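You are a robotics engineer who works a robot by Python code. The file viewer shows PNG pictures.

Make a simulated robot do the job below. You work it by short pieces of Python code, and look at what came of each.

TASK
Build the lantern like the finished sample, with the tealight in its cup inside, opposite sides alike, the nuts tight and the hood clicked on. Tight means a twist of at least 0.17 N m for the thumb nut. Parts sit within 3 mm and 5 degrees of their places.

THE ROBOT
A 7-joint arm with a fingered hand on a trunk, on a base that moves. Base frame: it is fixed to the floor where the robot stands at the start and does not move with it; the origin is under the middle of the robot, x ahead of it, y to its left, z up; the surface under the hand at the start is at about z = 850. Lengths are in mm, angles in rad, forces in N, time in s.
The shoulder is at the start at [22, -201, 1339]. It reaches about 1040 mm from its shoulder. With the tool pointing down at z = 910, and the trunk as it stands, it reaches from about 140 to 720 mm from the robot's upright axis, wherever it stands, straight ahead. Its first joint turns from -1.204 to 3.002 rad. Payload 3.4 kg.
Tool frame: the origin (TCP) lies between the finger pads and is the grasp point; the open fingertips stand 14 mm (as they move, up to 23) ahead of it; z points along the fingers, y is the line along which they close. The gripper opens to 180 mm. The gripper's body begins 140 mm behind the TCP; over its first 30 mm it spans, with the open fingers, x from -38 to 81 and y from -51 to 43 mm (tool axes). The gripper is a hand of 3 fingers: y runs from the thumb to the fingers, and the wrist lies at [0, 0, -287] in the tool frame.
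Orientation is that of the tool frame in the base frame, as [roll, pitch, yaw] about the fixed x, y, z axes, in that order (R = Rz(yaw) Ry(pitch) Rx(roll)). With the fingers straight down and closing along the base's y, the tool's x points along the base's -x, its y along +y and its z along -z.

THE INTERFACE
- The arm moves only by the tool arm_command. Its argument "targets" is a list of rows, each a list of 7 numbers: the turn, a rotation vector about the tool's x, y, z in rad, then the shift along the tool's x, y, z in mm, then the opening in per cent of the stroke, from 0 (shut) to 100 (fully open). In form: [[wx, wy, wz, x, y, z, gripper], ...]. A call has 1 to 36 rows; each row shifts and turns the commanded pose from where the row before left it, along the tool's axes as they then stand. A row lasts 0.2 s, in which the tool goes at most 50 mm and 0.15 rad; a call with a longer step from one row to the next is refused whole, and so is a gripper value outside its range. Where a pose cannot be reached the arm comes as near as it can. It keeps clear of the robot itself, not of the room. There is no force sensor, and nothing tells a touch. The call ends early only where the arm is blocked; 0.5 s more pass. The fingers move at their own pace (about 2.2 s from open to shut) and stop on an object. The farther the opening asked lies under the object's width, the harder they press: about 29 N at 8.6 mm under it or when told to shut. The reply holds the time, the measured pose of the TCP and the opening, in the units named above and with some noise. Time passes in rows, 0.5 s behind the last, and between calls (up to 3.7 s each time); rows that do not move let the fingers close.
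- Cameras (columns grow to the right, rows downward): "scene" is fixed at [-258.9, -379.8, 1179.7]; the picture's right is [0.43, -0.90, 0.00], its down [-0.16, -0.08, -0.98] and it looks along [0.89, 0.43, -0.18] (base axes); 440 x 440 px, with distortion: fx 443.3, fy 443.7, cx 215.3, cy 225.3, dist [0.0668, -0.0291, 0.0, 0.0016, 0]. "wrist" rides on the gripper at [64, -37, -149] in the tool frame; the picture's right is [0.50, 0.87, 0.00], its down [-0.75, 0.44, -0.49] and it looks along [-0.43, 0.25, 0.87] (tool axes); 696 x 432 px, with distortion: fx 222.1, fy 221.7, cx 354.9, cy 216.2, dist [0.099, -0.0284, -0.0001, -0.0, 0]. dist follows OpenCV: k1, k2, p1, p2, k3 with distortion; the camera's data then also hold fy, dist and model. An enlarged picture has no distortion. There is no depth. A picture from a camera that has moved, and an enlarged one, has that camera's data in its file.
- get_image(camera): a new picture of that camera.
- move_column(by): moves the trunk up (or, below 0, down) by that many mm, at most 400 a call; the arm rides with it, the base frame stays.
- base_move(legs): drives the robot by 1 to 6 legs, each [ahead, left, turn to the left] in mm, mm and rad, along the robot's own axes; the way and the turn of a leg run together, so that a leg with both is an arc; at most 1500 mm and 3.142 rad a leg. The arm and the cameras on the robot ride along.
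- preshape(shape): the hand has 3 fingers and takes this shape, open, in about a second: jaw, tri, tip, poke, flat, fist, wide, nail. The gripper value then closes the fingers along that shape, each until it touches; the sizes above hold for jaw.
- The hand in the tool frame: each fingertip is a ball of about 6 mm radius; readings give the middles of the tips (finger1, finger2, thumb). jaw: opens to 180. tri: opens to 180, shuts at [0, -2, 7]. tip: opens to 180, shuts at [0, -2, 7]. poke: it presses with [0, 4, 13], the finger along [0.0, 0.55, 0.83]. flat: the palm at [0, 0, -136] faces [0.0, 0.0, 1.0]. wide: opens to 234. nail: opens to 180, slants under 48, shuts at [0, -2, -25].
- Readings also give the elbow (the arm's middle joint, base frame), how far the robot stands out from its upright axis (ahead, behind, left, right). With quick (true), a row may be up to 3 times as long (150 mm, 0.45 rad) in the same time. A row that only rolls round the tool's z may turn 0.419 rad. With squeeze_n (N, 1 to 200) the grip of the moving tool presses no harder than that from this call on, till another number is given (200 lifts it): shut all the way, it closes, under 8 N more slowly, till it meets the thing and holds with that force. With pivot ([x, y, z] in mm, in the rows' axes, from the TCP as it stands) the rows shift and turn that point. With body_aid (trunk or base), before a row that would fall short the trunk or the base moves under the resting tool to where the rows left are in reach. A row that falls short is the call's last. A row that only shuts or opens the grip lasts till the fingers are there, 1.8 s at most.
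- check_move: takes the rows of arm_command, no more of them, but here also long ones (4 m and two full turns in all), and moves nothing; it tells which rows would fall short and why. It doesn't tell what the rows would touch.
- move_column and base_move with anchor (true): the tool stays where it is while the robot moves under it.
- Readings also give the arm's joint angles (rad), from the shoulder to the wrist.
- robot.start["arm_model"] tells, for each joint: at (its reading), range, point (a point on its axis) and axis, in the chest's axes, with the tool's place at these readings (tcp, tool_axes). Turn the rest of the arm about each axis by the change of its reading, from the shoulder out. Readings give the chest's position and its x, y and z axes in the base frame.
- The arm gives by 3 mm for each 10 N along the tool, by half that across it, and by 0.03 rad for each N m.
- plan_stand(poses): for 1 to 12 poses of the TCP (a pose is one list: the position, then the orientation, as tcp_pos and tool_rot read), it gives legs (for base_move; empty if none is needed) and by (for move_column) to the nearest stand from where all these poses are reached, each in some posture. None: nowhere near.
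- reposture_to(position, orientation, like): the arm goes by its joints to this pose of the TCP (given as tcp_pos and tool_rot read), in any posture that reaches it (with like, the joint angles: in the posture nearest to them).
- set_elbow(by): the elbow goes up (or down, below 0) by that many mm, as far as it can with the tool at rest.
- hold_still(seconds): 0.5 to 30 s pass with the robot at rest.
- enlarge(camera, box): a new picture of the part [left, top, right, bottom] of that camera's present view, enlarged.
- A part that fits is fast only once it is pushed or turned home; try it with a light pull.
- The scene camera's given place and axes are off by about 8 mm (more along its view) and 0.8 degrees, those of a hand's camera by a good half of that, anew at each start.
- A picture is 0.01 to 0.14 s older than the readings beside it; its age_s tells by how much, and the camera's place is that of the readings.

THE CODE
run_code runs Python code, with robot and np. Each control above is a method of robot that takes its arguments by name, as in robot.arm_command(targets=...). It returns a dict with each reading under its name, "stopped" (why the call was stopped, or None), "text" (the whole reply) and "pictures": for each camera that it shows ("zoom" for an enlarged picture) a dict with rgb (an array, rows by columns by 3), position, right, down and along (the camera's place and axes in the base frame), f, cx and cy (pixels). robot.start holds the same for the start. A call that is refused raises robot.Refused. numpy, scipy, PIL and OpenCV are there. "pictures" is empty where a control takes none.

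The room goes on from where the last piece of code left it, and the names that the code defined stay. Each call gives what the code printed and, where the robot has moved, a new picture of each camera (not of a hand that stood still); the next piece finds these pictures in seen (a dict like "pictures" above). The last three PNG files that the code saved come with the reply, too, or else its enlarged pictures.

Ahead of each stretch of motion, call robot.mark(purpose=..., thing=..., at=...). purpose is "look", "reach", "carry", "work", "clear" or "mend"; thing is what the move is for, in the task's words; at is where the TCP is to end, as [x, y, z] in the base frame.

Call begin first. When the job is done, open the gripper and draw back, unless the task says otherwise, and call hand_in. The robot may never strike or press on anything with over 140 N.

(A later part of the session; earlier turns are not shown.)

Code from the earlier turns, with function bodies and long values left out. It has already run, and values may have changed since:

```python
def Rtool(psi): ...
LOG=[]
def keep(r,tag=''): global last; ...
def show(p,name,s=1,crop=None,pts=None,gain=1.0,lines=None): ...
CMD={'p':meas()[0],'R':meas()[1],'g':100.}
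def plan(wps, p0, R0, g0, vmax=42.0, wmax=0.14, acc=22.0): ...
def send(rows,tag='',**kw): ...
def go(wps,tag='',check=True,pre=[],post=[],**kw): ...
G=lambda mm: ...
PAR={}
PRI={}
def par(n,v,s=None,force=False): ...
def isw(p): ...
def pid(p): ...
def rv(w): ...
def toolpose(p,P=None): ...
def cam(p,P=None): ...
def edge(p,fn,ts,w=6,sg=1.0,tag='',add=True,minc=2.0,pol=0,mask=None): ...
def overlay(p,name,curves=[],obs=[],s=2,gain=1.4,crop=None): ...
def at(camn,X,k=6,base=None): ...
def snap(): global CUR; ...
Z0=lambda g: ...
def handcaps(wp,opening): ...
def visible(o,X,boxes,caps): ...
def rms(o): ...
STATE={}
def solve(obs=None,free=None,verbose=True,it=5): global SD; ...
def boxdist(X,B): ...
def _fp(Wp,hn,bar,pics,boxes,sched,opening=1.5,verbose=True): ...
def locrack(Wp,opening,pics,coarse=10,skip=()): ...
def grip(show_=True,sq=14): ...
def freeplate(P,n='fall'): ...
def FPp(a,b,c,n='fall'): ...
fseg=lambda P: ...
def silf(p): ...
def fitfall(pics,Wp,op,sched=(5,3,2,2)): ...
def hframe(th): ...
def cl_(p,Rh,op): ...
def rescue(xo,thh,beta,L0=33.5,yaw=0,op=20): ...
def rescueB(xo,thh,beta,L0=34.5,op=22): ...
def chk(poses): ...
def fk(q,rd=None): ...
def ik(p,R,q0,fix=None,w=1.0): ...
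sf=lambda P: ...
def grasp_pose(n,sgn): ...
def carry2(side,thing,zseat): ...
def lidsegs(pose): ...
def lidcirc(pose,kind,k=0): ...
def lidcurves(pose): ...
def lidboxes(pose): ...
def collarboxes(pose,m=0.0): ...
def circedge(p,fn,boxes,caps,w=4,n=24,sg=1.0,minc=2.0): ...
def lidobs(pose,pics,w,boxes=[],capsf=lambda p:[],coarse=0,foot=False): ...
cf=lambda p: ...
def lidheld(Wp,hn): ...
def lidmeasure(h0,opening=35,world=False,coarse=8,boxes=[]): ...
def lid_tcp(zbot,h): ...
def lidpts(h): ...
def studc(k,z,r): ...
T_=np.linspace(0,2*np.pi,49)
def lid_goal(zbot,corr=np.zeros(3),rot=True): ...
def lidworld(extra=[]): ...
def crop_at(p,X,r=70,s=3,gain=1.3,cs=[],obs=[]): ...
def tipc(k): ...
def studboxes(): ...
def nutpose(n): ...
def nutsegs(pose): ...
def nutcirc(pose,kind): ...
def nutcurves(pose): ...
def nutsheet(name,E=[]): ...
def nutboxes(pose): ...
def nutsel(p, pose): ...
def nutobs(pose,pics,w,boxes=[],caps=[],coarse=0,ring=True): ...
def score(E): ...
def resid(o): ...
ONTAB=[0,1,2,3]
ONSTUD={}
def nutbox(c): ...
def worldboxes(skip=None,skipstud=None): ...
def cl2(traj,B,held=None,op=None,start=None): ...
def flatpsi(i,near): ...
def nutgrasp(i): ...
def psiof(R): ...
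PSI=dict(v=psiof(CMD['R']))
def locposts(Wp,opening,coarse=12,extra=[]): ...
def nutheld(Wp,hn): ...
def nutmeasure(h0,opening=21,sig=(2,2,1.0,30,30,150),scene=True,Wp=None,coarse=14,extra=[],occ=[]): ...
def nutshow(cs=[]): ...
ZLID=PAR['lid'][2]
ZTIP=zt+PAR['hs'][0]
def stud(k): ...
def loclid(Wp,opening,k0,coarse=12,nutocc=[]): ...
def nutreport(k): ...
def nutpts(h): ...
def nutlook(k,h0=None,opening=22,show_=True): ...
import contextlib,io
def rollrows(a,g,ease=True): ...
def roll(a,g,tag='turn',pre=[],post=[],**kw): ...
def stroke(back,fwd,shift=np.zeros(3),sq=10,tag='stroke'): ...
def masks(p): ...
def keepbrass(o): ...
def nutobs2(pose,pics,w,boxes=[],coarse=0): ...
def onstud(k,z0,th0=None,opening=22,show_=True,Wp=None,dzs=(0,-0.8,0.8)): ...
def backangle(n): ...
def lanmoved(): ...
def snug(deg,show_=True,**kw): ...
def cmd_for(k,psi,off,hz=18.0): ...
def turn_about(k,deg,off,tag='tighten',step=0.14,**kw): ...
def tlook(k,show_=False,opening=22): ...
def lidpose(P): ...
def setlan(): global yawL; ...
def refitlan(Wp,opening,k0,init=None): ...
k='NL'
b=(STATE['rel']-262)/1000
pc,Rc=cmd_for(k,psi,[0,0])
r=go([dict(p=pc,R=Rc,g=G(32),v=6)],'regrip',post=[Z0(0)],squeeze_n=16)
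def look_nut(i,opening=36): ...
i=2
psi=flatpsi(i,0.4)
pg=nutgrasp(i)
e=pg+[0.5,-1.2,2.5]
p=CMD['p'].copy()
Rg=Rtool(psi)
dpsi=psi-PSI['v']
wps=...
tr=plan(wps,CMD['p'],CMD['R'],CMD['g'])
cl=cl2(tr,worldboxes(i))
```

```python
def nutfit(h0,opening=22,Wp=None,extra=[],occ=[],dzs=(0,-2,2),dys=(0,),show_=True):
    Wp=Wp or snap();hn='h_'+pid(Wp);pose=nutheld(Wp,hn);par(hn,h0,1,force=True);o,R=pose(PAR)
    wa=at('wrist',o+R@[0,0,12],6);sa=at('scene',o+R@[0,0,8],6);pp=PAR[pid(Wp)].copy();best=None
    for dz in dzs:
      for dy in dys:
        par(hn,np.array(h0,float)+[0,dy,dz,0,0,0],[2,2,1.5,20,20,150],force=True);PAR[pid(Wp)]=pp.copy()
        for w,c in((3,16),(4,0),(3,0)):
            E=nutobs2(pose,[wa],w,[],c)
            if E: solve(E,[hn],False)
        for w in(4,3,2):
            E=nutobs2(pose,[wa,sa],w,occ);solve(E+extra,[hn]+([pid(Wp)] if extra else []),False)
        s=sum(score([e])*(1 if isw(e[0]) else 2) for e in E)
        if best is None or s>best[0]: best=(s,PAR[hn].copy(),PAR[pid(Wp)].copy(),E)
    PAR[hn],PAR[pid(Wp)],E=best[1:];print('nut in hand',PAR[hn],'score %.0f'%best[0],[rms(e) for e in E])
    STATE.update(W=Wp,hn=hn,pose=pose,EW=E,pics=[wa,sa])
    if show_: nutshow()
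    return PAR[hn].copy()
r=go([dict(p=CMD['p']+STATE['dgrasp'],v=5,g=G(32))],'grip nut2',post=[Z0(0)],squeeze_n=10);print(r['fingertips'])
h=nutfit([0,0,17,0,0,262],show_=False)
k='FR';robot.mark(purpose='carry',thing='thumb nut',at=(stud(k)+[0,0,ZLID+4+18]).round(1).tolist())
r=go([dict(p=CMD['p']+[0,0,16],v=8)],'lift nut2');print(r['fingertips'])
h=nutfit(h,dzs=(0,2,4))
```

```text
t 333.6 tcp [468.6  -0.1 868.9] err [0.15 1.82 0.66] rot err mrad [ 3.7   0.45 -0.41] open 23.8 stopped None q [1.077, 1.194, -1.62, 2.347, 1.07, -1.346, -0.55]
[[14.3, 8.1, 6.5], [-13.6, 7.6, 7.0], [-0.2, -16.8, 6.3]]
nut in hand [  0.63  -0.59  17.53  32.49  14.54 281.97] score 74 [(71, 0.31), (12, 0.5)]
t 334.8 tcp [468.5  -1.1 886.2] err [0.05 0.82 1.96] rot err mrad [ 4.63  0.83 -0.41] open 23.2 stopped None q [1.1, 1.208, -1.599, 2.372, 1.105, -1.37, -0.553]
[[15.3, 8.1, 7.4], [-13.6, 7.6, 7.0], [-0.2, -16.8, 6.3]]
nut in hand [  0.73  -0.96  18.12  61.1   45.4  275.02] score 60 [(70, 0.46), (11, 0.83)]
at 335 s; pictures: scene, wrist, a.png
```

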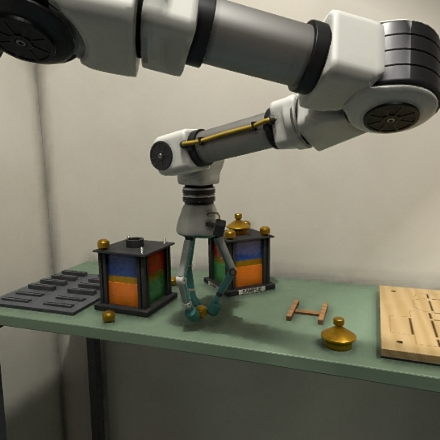

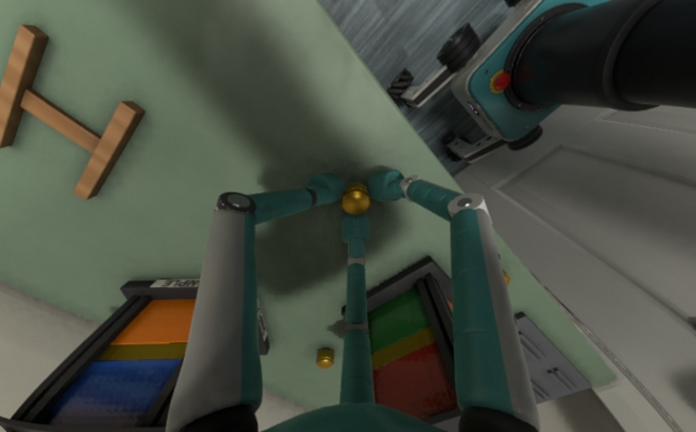

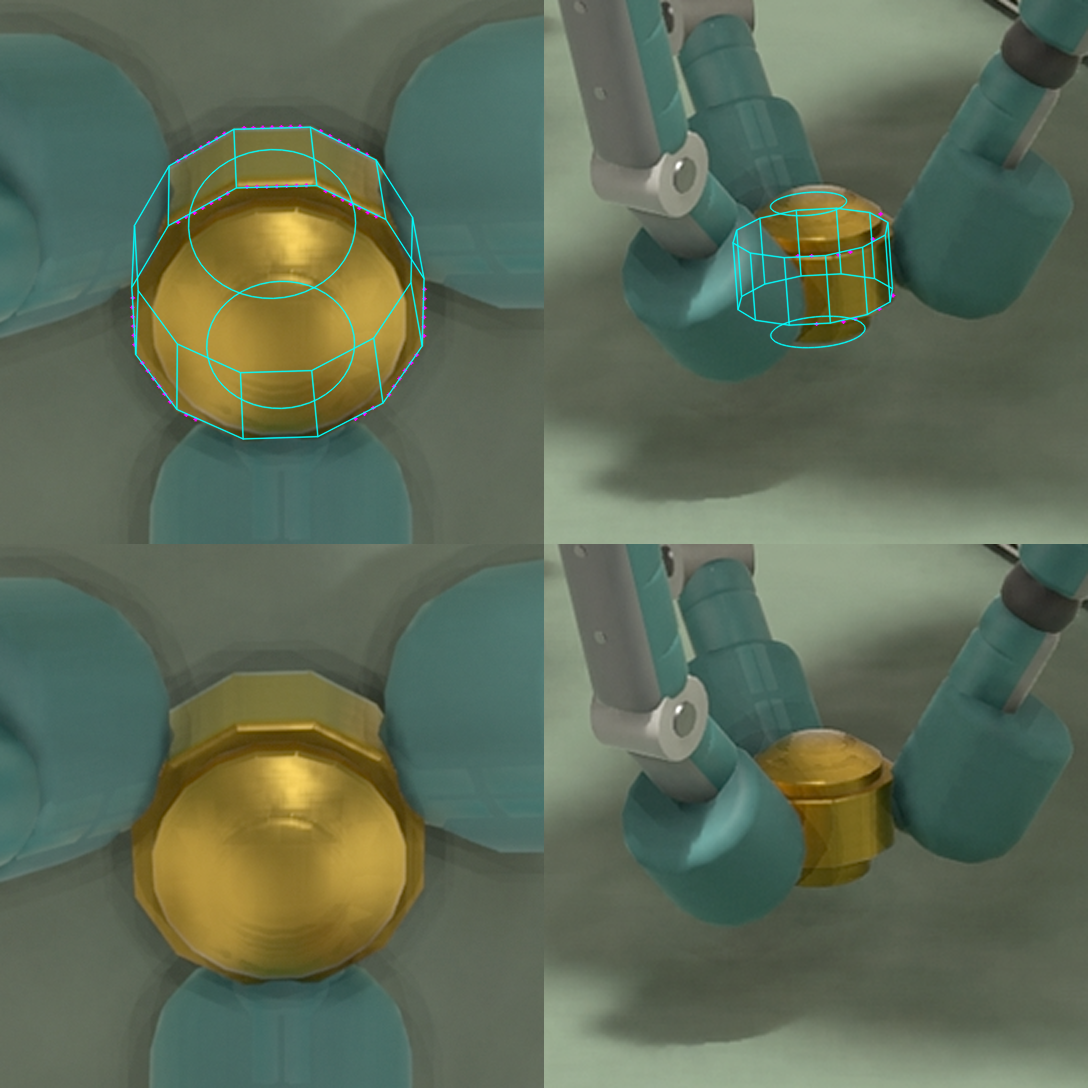

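```python
psi=np.radians(130);RT=Rtool(psi);pT=stud(k)+[0,0,ZTIP+2.5+21]+[0.3,-0.9,-1.2]
p=CMD['p'].copy();dpsi=psi-PSI['v']
wps=[dict(p=np.r_[p[:2]+[8,8],965],R=Rtool(PSI['v']+0.25*dpsi),r=40,v=30),dict(p=np.r_[0.6*p[:2]+0.4*pT[:2],1036],R=Rtool(PSI['v']+0.6*dpsi),r=35,v=30),dict(p=pT+[0,0,18],R=RT,r=8,v=30),dict(p=pT,v=8)]
tr=plan(wps,CMD['p'],CMD['R'],0);cl=cl2(tr,worldboxes(2),nutpts([0,0,20]),22);print(len(tr),cl);assert min(cl[:-3])>=8
r=go(wps,'carry nut2',squeeze_n=13);PSI['v']=psi;ONTAB.remove(2);print(r['fingertips'],r["joints allow a turn about the tool's z of"])
Wp=snap();EL=loclid(Wp,22,k);h=nutfit(h,Wp=Wp,extra=EL,dzs=(0,1.5,3),dys=(0,1.5),show_=False);nutreport(k);nutshow([studc(k,ZTIP,2)(PAR,T_)])
```

```text
18 [61, 54, 52, 51, 50, 48, 48, 52, 56, 53, 48, 39, 32, 21, 18, 14, 6, 0]
t 339.0 tcp [ 561.1  134.5 1013.8] err [-0.8   0.84 -0.07] rot err mrad [-1.15 -0.19  0.66] open 23.3 stopped None q [1.414, 0.815, -1.478, 2.122, 1.457, -1.613, -2.342]
[[14.0, 9.8, 7.7], [-13.3, 8.5, 6.1], [-0.1, -16.4, 6.3]] [5.411, -0.524]
loc [-1.11  1.71  1.47  1.11 -0.26  1.49] tool err [-0.73  0.69  0.38] [-3.08 -3.69  2.57] n 315 med 0.18
nut in hand [ -0.06  -0.97  19.75  75.86  31.13 267.8 ] score 55 [(78, 0.49), (6, 0.8)]
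nut foot vs stud [0.31 0.41] over tip 2.85 over lid 13.99 tilt [-81.31 -22.23] | tcp vs stud [-0.47 -0.21] z over lid 33.74
at 339 s; pictures: scene, wrist, a.png
```

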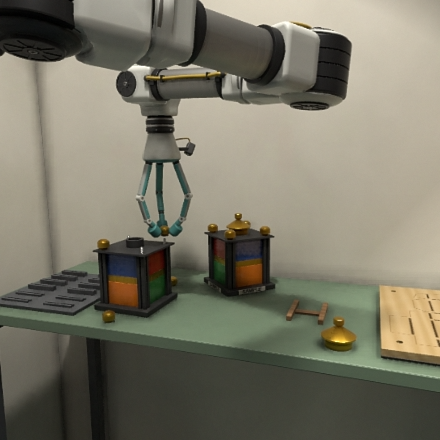

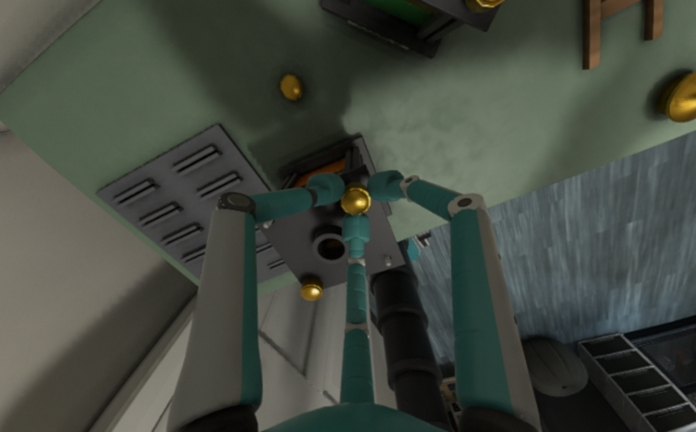

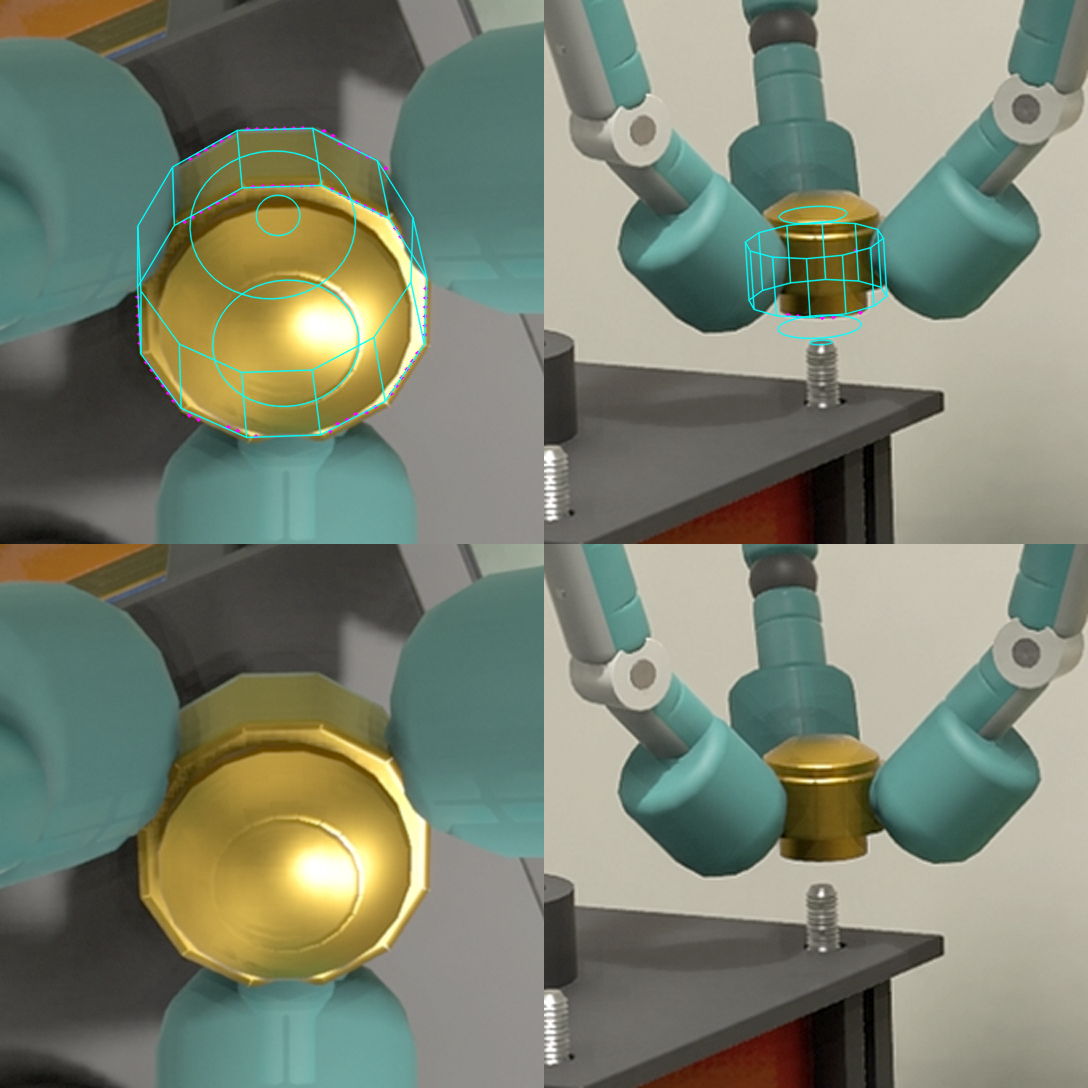

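```python
def nuthover(k,h0,dzs=(-4,-2,0,2,4)):
    Wp=snap();EL=loclid(Wp,22,k);h=nutfit(h0,Wp=Wp,extra=EL,dzs=dzs,show_=False)
    h=nutfit(h,Wp=Wp,extra=EL,dzs=(0,),show_=False);nutreport(k);nutshow([studc(k,ZTIP,2)(PAR,T_)]);return h
h=nuthover(k,[0.5,-0.5,16,30,20,270],(-1.5,0,1.5))
```

```text
loc [-1.14  1.68  1.4   0.95  0.2   0.99] tool err [-0.76  0.65  0.31] [-3.24 -3.24  2.08] n 319 med 0.23
nut in hand [ -0.1   -0.87  19.75  67.92  28.18 267.  ] score 56 [(78, 0.43), (5, 0.83)]
nut in hand [ -0.11  -1.04  19.71  80.32  26.2  265.94] score 56 [(75, 0.45), (6, 0.82)]
nut foot vs stud [0.32 0.45] over tip 2.88 over lid 14.02 tilt [-81.32 -28.55] | tcp vs stud [-0.47 -0.25] z over lid 33.72
at 339 s; pictures: a.png
```

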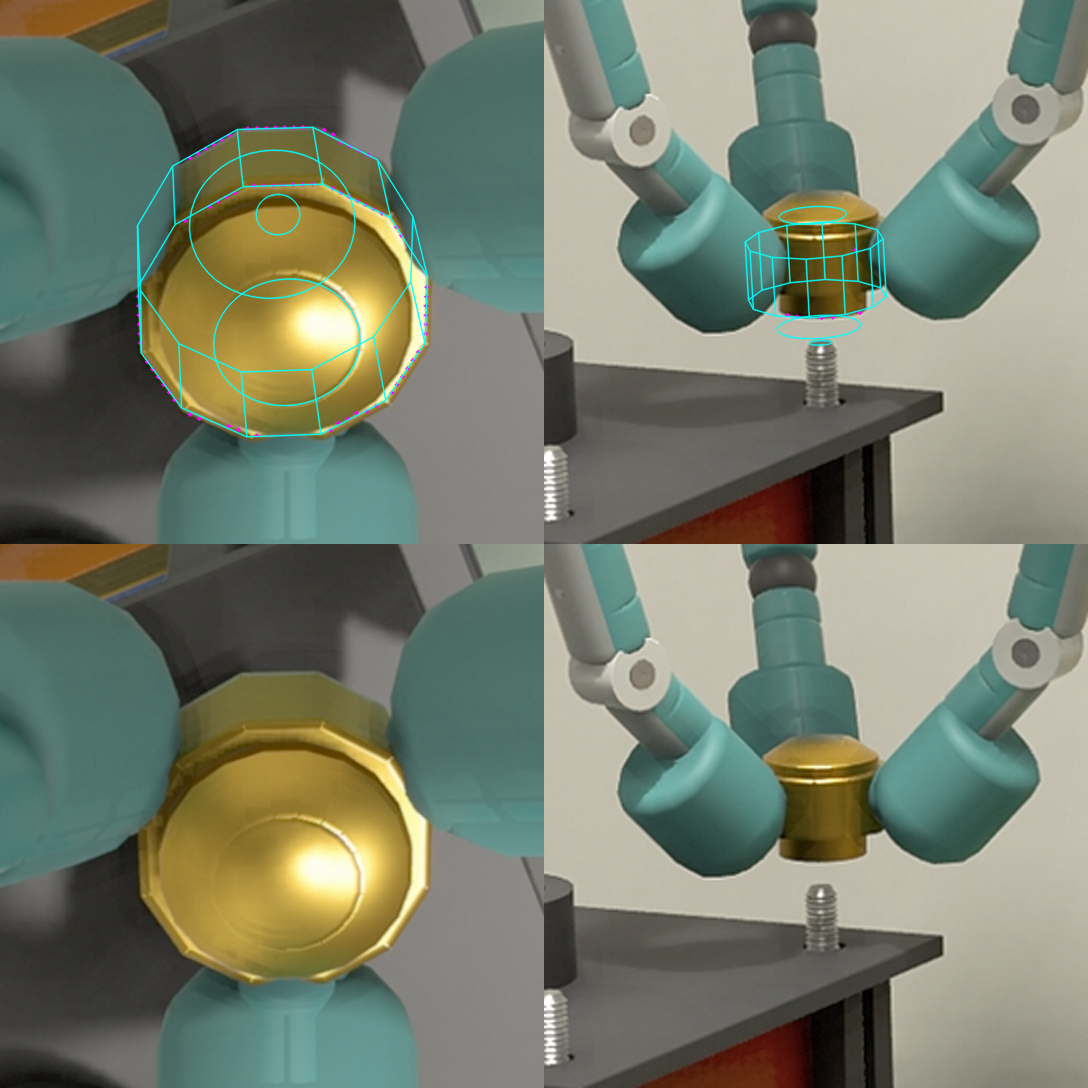

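```python
def footobs(pose,sa,w,occ=[]):
    ts=np.linspace(0,2*np.pi,36,endpoint=False);fn=nutcirc(pose,'foot');o,R=pose(PAR);d=cam(sa)['position']-o;d[2]=0;d/=np.linalg.norm(d)
    X=fn(PAR,ts);ts=ts[((X-o)@d>2)&visible(cam(sa)['position'],X,occ,[])]
    e=edge(sa,fn,ts,w,sg=1.0,add=False) if len(ts)>2 else None
    return keepbrass(e) if e else None
def nutfit(h0,opening=22,Wp=None,extra=[],occ=[],dzs=(0,-2,2),dys=(0,),show_=True):
    Wp=Wp or snap();hn='h_'+pid(Wp);pose=nutheld(Wp,hn);par(hn,h0,1,force=True);o,R=pose(PAR)
    wa=at('wrist',o+R@[0,0,12],6);sa=at('scene',o+R@[0,0,8],6);pp=PAR[pid(Wp)].copy();best=None
    for dz in dzs:
        par(hn,np.array(h0,float)+[0,0,dz,0,0,0],[2,2,0.02,50,50,150],force=True);PAR[pid(Wp)]=pp.copy()
        for w,c in((3,20),(4,0),(3,0)):
            E=nutobs2(pose,[wa],w,[],c)
            if E: solve(E,[hn],False)
        PRI[hn][1][2]=1.0
        for w in(4,3,2):
            E=nutobs2(pose,[wa,sa],w,occ)+[e for e in[footobs(pose,sa,w,occ)] if e]+[e for e in[circedge(wa,nutcirc(pose,'ring'),[],[],min(w,3),24,sg=2.0,minc=4)] if e]
            solve(E+extra,[hn]+([pid(Wp)] if extra else []),False)
        s=sum(score([e])*(1 if isw(e[0]) else 2) for e in E)
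        if best is None or s>best[0]: best=(s,PAR[hn].copy(),PAR[pid(Wp)].copy(),E)
    PAR[hn],PAR[pid(Wp)],E=best[1:];print('nut in hand',PAR[hn],'score %.0f'%best[0],[rms(e) for e in E])
    STATE.update(W=Wp,hn=hn,pose=pose,EW=E,pics=[wa,sa])
    if show_: nutshow()
    return PAR[hn].copy()
def nuthover(k,h0,dzs=(-4,-2.5,-1,0.5,2,3.5)):
    Wp=snap();EL=loclid(Wp,22,k);h=nutfit(h0,Wp=Wp,extra=EL,dzs=dzs,show_=False)
    nutreport(k);nutshow([studc(k,ZTIP,2)(PAR,T_)]);return h
h=nuthover(k,[0.5,-0.5,17.5,30,20,270])
```

```text
loc [-1.14  1.68  1.39  0.93  0.22  1.03] tool err [-0.76  0.66  0.3 ] [-3.26 -3.22  2.12] n 318 med 0.23
nut in hand [  1.18  -1.21  16.5   56.05  32.95 274.86] score 92 [(72, 0.35), (10, 0.75), (15, 0.26), (13, 0.74)]
nut foot vs stud [ 1.34 -0.44] over tip 6.23 over lid 17.37 tilt [-67.74  -7.5 ] | tcp vs stud [-0.41 -0.26] z over lid 33.86
at 339 s; pictures: a.png
```

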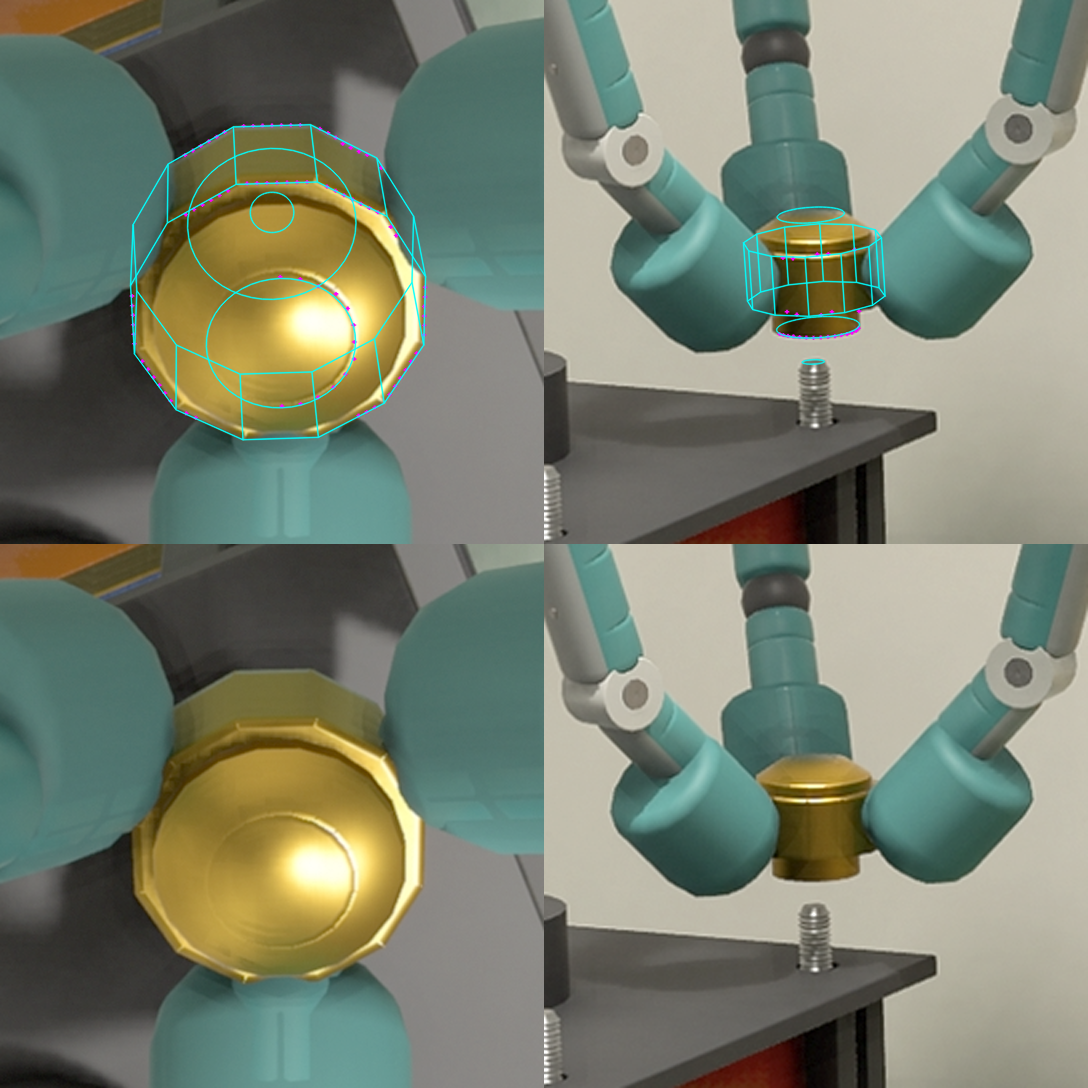

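```python
p=CMD['p'].copy();lat=np.array([-0.7,0.25,0])
go([dict(p=p+lat+[0,0,-4],v=4,r=1),dict(p=p+lat+[0,0,-9.5],v=4)],'nut on stud')
h=nuthover(k,h,(-1.5,0,1.5))
```

```text
t 339.9 tcp [ 561.2  134.7 1005. ] err [0.   0.79 0.63] rot err mrad [-1.15 -0.19 -0.34] open 23.3 stopped None q [1.398, 0.815, -1.487, 2.122, 1.438, -1.6, -2.342]
loc [-0.17  2.83  1.46  1.64 -0.11  0.59] tool err [-0.56  0.69  0.63] [-4.71 -3.43  3.76] n 330 med 0.19
nut in hand [  1.12  -1.16  16.93  57.12  37.5  267.26] score 95 [(72, 0.25), (9, 0.69), (15, 0.33), (13, 0.89)]
nut foot vs stud [ 0.77 -0.18] over tip -3.40 over lid 7.74 tilt [-71.52  -3.46] | tcp vs stud [-0.9   0.01] z over lid 24.66
at 340 s; pictures: scene, wrist, a.png
```

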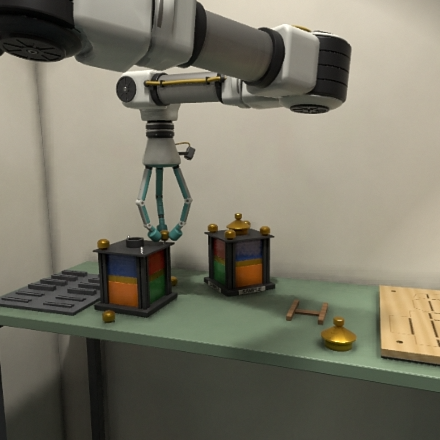

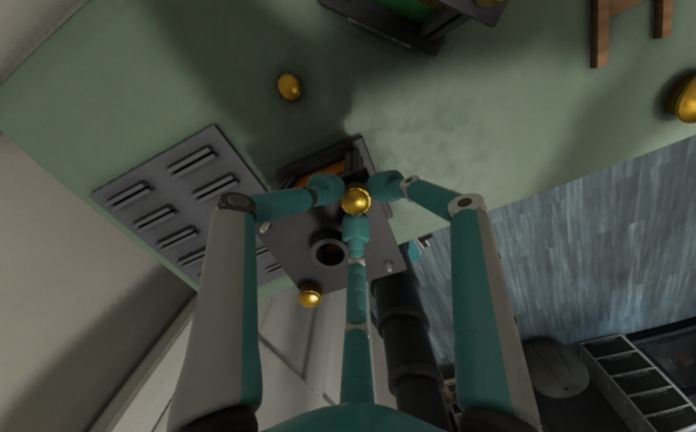

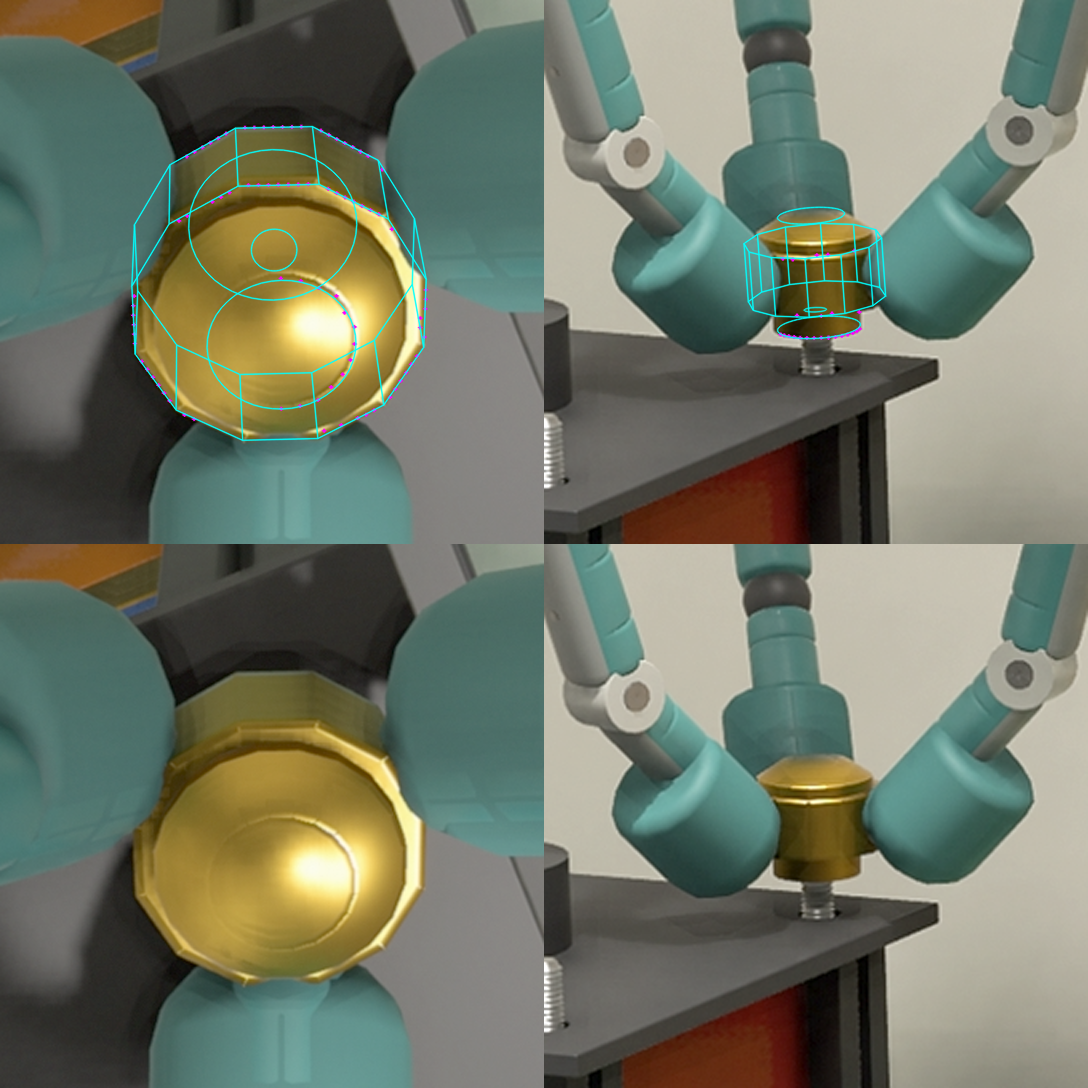

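```python
p=CMD['p'].copy()
go([dict(p=p+[0.5,0,-5.2],v=3)],'nut on stud');print(last['fingertips'])
onstud(k,3.9,275)
```

```text
t 340.7 tcp [ 562.   134.6 1000.7] err [0.3  0.69 1.53] rot err mrad [-0.38 -1.1   0.66] open 23.5 stopped None q [1.393, 0.813, -1.491, 2.119, 1.429, -1.595, -2.346]
[[14.3, 8.8, 6.2], [-13.3, 8.5, 6.1], [-0.1, -16.4, 6.3]]
loc [-0.73 -0.43  0.46  1.11 -0.7   2.14] tool err [-0.67  0.9   1.97] [-3.5  -4.09  3.7 ] n 298 med 0.16
nut FR over lid 4.00 off [0.11 0.06] angle in hand 269 world 446 | tcp vs stud [-0.63  0.22] tcp over foot 16.67 twist 3.2 score 68 [(68, 0.23), (10, 0.28)]
at 341 s; pictures: scene, wrist, a.png
```

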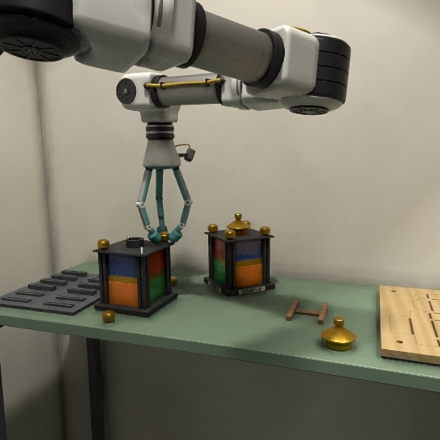

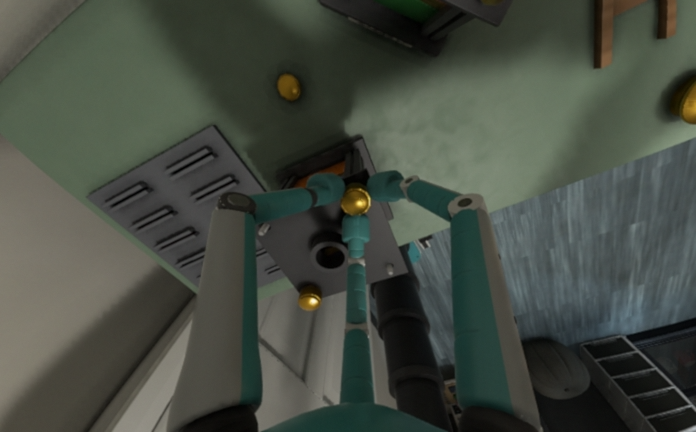

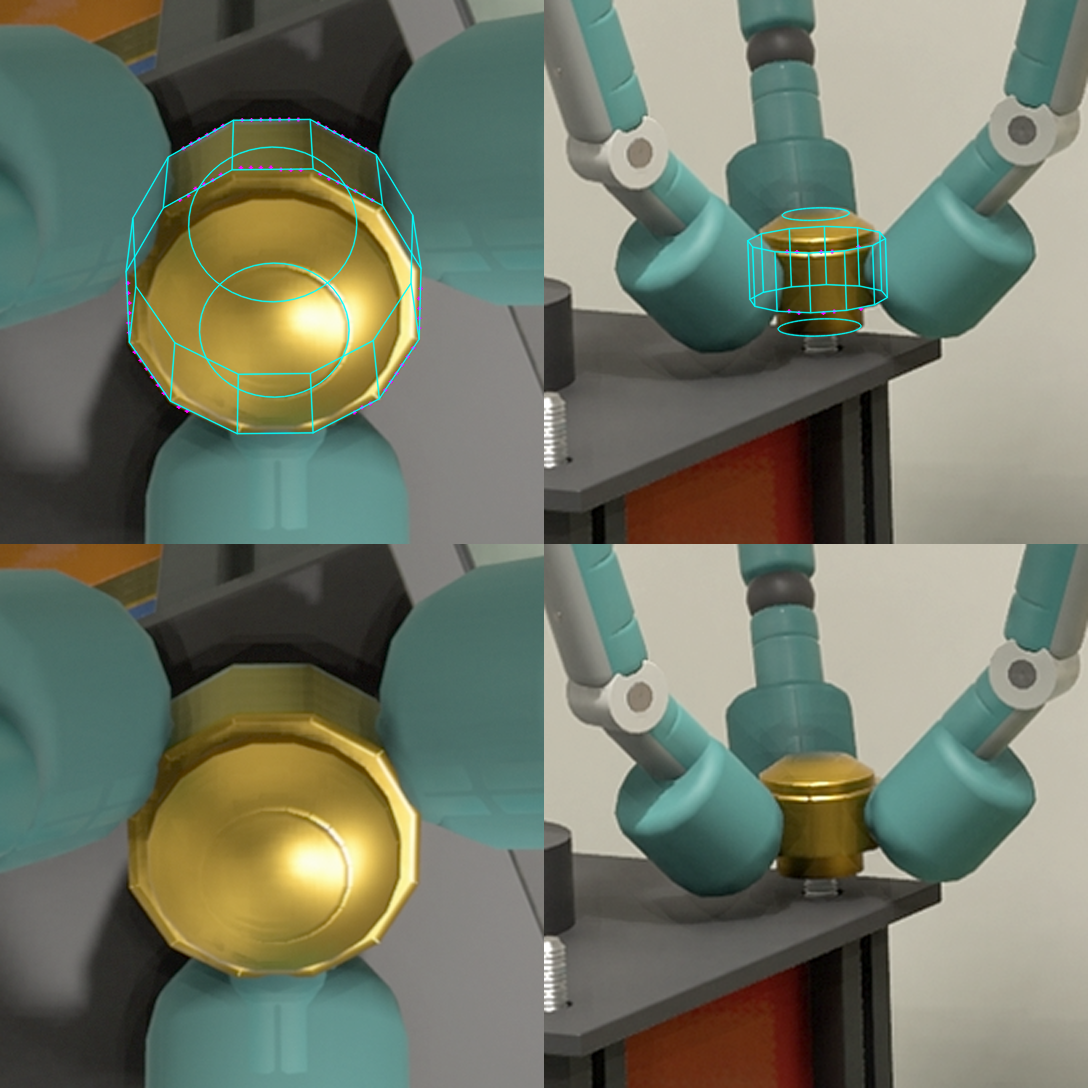

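```python
TURN={}
def startturn(k): TURN[k]=dict(a=0.0,w=PAR['ns_'+k][5]-PAR['lan'][2],log=[])
def book(k,fwd):
    T=TURN[k];w=PAR['ns_'+k][5]-PAR['lan'][2];f=np.radians(fwd)*1000
    slip=(f-(T['w']-w)+70)%523.6-70;T['a']+=np.degrees((f-slip)/1000);T['w']=w
    pt,Rt=toolpose(STATE['W']);Rc=CMD['R']
    T['log'].append((fwd,slip,T['a'],STATE['gap'],STATE['twist'],STATE['rel']))
    print('>>> total %.0f deg, slip %.0f mrad, gap %.2f, rel %.0f, twist %.1f, hz %.1f'%(T['a'],slip,STATE['gap'],STATE['rel'],STATE['twist'],STATE['hz']),'nut in tool',(Rc.T@(stud(k)-pt))[:2],'err',pt-CMD['p'],[rms(e) for e in STATE['EW']])
def qlook(k,z0,th=None,show_=False,opening=22,dzs=(0,)):
    with contextlib.redirect_stdout(io.StringIO()): onstud(k,z0,th,show_=show_,dzs=dzs,opening=opening)
startturn(k)
robot.mark(purpose='work',thing='thumb nut',at=(stud(k)+[0,0,ZLID+18]).round(1).tolist())
roll(np.radians(298),0,squeeze_n=10);qlook(k,3.2,show_=True,dzs=(0,0.7));book(k,298)
```

```text
t 344.0 tcp [ 561.4  133.3 1000.7] err [-0.3  -0.61  1.53] rot err mrad [1.48 5.43 6.55] open 22.5 stopped None q [1.192, 0.784, -1.253, 2.11, 1.36, -1.74, 2.817]
[[14.0, 7.6, 6.4], [-12.4, 8.3, 7.0], [1.0, -17.7, 7.3]] [0.175, -5.76]
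>>> total 294 deg, slip 62 mrad, gap 2.89, rel 326, twist 7.9, hz 17.5 nut in tool [-0.02 -0.56] err [0.03 0.11 1.62] [(77, 0.28)]
at 344 s; pictures: scene, wrist, a.png
```

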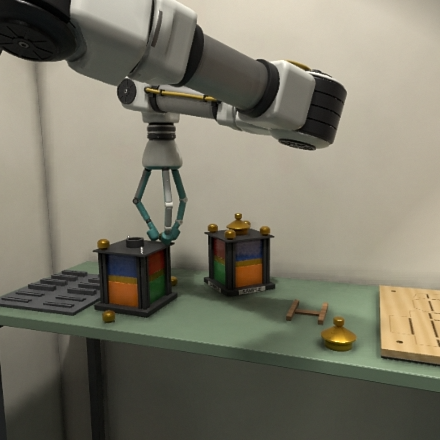

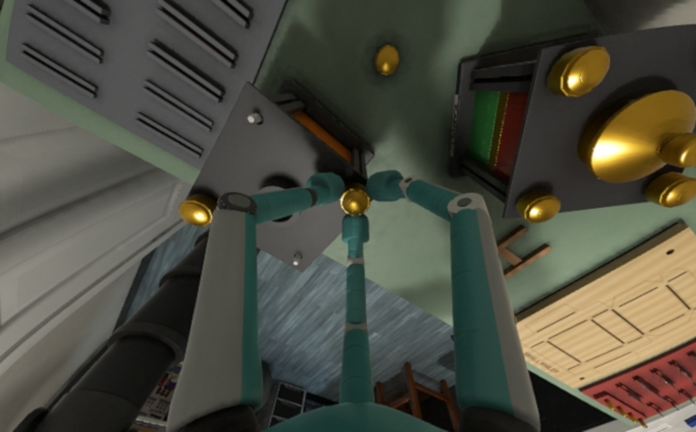

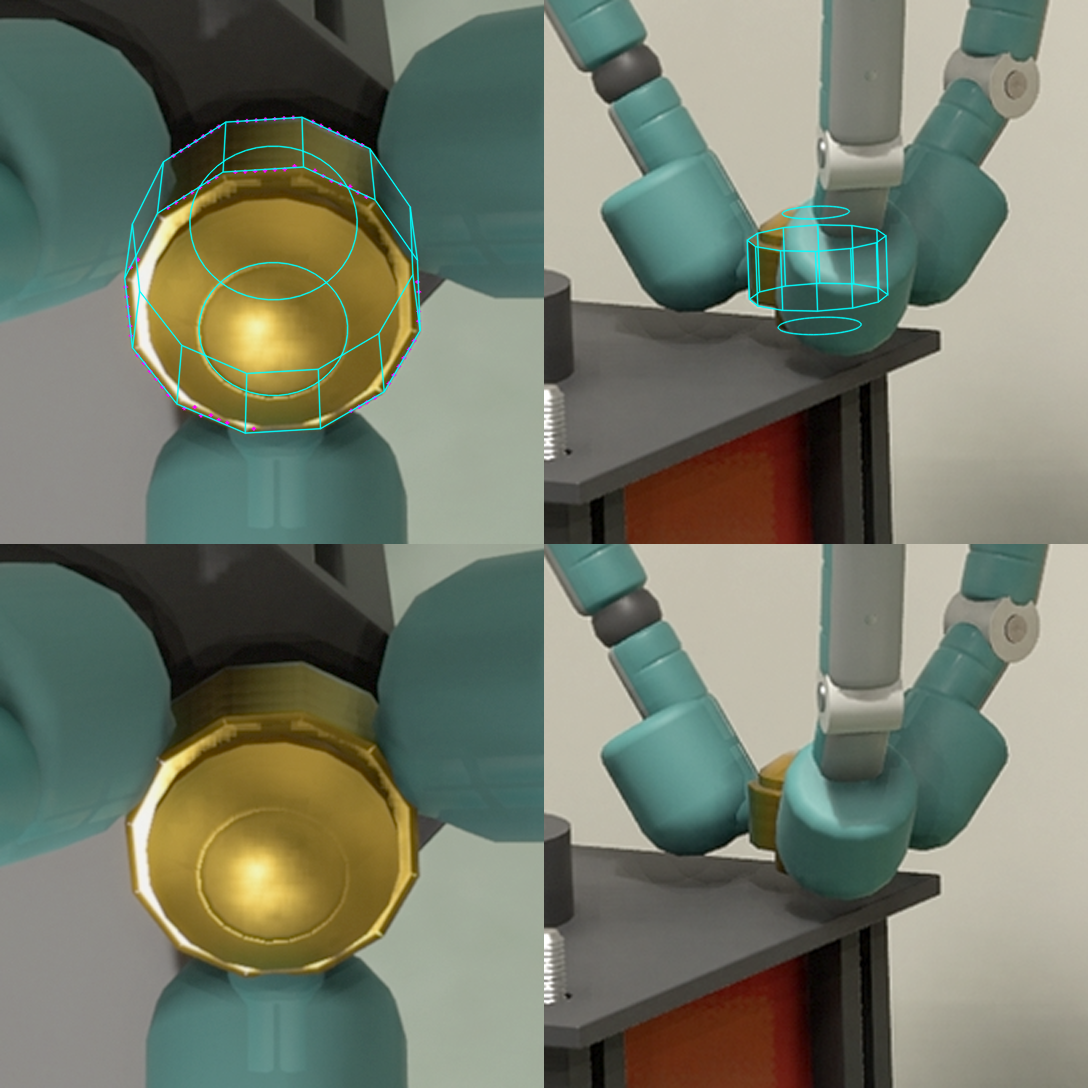

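```python
def release(k,op=32):
    t0=STATE['twist'];p0=toolpose(STATE['W'])[0];r0=last['tool_rot'][2]
    send([Z0(G(op))],'open');qlook(k,STATE['gap'],STATE['rel'],opening=op)
    d=t0-STATE['twist'];print('>>> spring-back %.1f mrad (reading %.0f) = %.2f N m'%(d,(r0-last['tool_rot'][2])*1000,d/30),'lateral',p0-toolpose(STATE['W'])[0],last['fingertips']);book(k,0)
def stroke2(k,nflat,q_end=2.9,fwd=None,hz=17.6,sq=10,op=32):
    q7=last['joint angles'][6];b=nflat*np.pi/6+((STATE['rel']-262+25+262)%523.6-262)/1000
    if q7-b<-2.95: b-=np.pi/6
    f=np.radians(fwd) if fwd is not None else q_end-(q7-b)
    pt,_=toolpose(STATE['W']);tgt=stud(k)+[0,0,PAR['ns_'+k][2]+hz-0.3];sh=tgt-pt;sh[:2]*=0.7
    s=(CMD['R']@rv([0,0,-b])).T@sh
    rows=rollrows(-b,G(op))+[[0,0,0,*map(float,s),G(28.9)],Z0(0)]+(rollrows(f,0) if f>0 else []);assert len(rows)<=36
    c=robot.check_move(targets=rows)
    if 'every row is in reach' not in c['text']: print(c['text']);raise RuntimeError('reach')
    r=send(rows,'stroke',squeeze_n=sq);PSI['v']+=b-f;print('back %.0f fwd %.0f'%(np.degrees(b),np.degrees(f)),r['fingertips'])
    qlook(k,max(-0.3,4.0-(TURN[k]['a']+np.degrees(f))/360));book(k,np.degrees(f))
release(k);stroke2(k,11,2.88);nutshow()
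```

```text
t 345.3 tcp [ 561.9  133.7 1000.3] err [ 0.2  -0.21  1.13] rot err mrad [1.9  3.48 6.56] open 32.3 stopped None q [1.19, 0.784, -1.253, 2.11, 1.358, -1.74, 2.817]
>>> spring-back 0.9 mrad (reading 0) = 0.03 N m lateral [-0.44 -0.43  0.41] [[18.8, 10.6, 6.9], [-19.2, 11.3, 8.1], [0.1, -21.5, 7.3]]
>>> total 295 deg, slip -11 mrad, gap 2.88, rel 316, twist 7.0, hz 17.1 nut in tool [-0.54 -0.23] err [0.48 0.54 1.21] [(104, 0.3), (7, 0.56)]
t 353.1 tcp [ 559.5  134.3 1000.3] err [-1.79  0.31  0.9 ] rot err mrad [3.41 1.52 1.56] open 22.2 stopped None q [1.197, 0.785, -1.264, 2.115, 1.358, -1.735, 2.89]
back 305 fwd 308 [[15.3, 9.2, 7.2], [-13.0, 7.5, 7.2], [1.2, -15.6, 6.5]]
>>> total 601 deg, slip 36 mrad, gap 1.35, rel 277, twist 3.4, hz 17.7 nut in tool [0.87 0.13] err [-0.58  0.57  0.13] [(82, 0.55)]
at 353 s; pictures: scene, wrist, a.png
```

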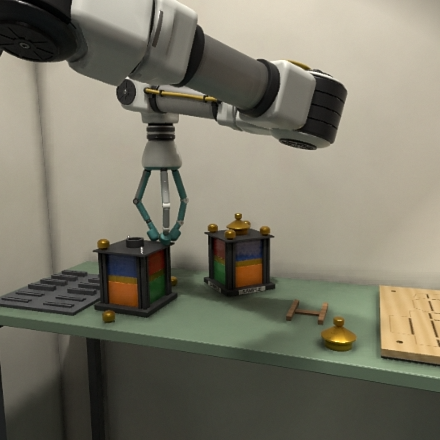

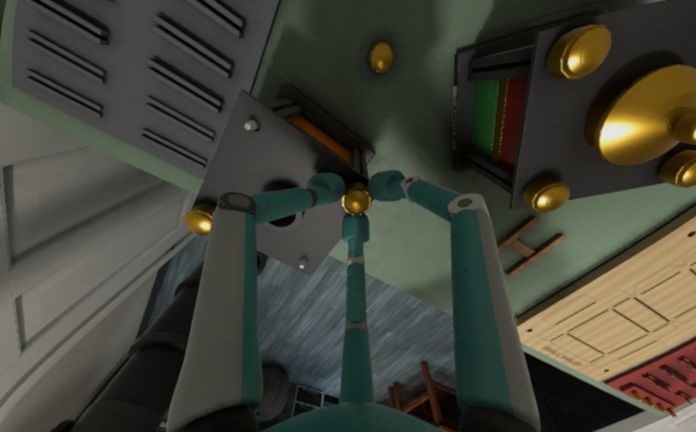

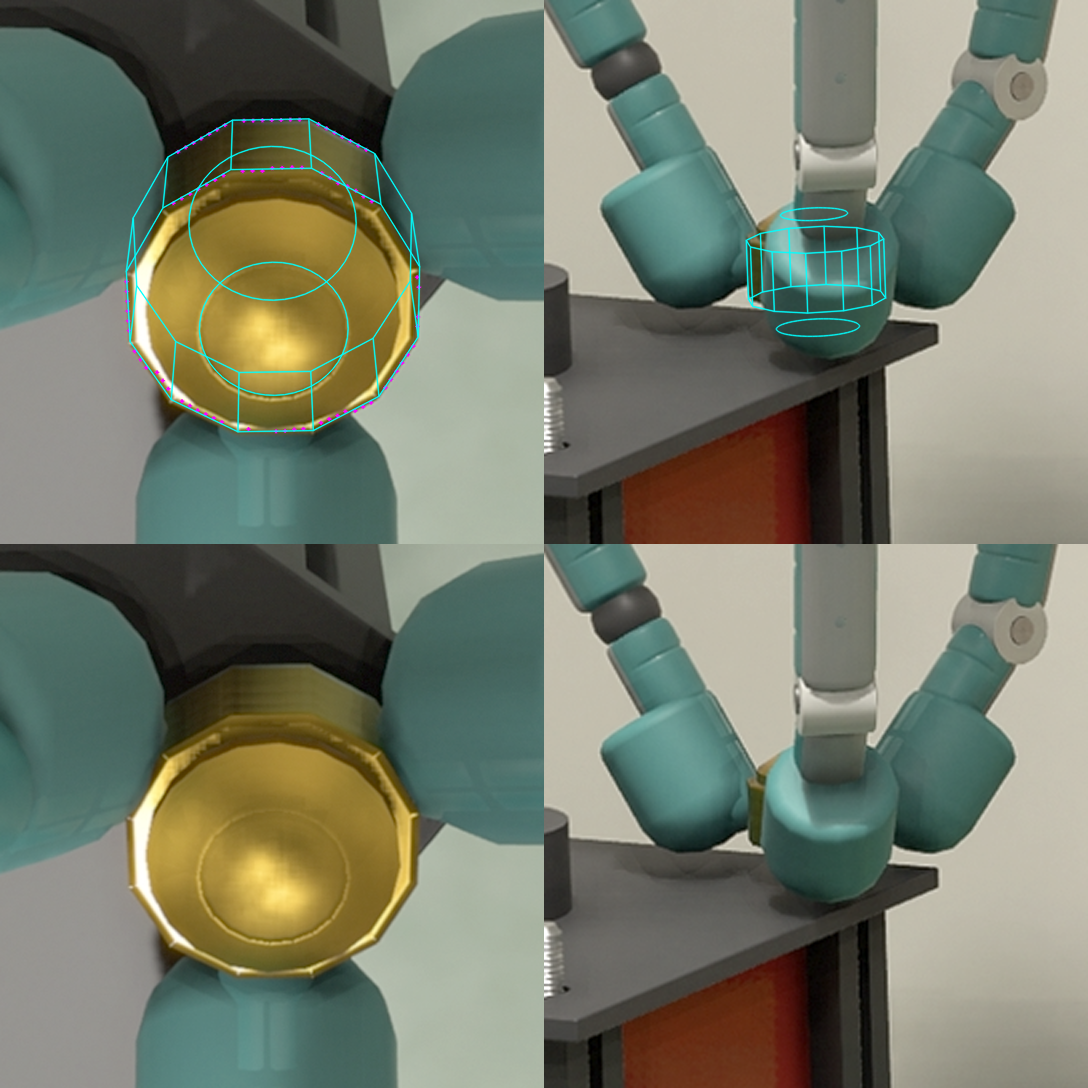

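```python
def stroke3(k,**kw):
    PAR['ns_'+k][2]=ZLID+max(-0.2,4.0-TURN[k]['a']/360)
    stroke2(k,11,**kw)
release(k);stroke3(k,q_end=2.88)
if STATE['rel']<400:
    release(k);stroke3(k,q_end=2.88)
nutshow();lanmoved()
```

```text
t 354.7 tcp [ 561.9  134.3 1000.7] err [0.61 0.31 1.3 ] rot err mrad [4.39 1.67 5.56] open 29.7 stopped None q [1.197, 0.787, -1.262, 2.115, 1.358, -1.735, 2.885]
>>> spring-back -3.1 mrad (reading -4) = -0.10 N m lateral [-1.04 -0.08 -0.87] [[18.3, 11.1, 6.8], [-20.1, 11.5, 6.2], [0.7, -21.9, 8.3]]
>>> total 601 deg, slip 2 mrad, gap 1.75, rel 276, twist 6.5, hz 18.2 nut in tool [-0.17  0.05] err [0.46 0.65 1.  ] [(106, 0.28), (6, 0.61)]
t 362.7 tcp [560.7 135.1 999.5] err [-0.48  1.16  0.44] rot err mrad [0.43 1.08 3.56] open 21.4 stopped None q [1.19, 0.78, -1.258, 2.114, 1.351, -1.742, 2.885]
back 332 fwd 332 [[14.3, 7.5, 6.6], [-14.3, 8.4, 7.2], [0.4, -16.1, 6.8]]
>>> total 929 deg, slip 69 mrad, gap 0.20, rel 308, twist 4.7, hz 18.5 nut in tool [-0.23  0.15] err [0.62 0.82 0.07] [(77, 0.63)]
t 364.2 tcp [ 560.7  136.3 1001.2] err [-0.48  2.36  2.14] rot err mrad [0.13 3.06 3.56] open 32.2 stopped None q [1.192, 0.78, -1.257, 2.112, 1.356, -1.744, 2.883]
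>>> spring-back 0.5 mrad (reading 0) = 0.02 N m lateral [ 0.52 -0.57 -0.95] [[19.7, 12.3, 6.9], [-18.6, 10.7, 8.3], [-0.3, -22.5, 7.2]]
>>> total 928 deg, slip 16 mrad, gap 1.12, rel 324, twist 4.2, hz 18.5 nut in tool [0.19 0.8 ] err [0.1  1.39 1.02] [(108, 0.26), (5, 0.55)]
t 371.4 tcp [560.8 134.  998.3] err [-0.6   0.6   0.17] rot err mrad [3.6  6.65 5.55] open 22.1 stopped None q [1.187, 0.782, -1.253, 2.11, 1.356, -1.74, 2.873]
back 305 fwd 305 [[14.1, 8.3, 7.3], [-12.9, 7.7, 7.3], [0.8, -15.5, 6.9]]
>>> total 1230 deg, slip 56 mrad, gap -0.03, rel 289, twist 7.7, hz 18.3 nut in tool [ 0.21 -0.44] err [0.06 0.7  0.55] [(73, 0.58), (3, 0.59)]
lantern moved [-0.02 -0.01 -0.14] [(161, 0.18), (230, 0.16), (172, 0.16)]
at 371 s; pictures: scene, wrist, a.png
```

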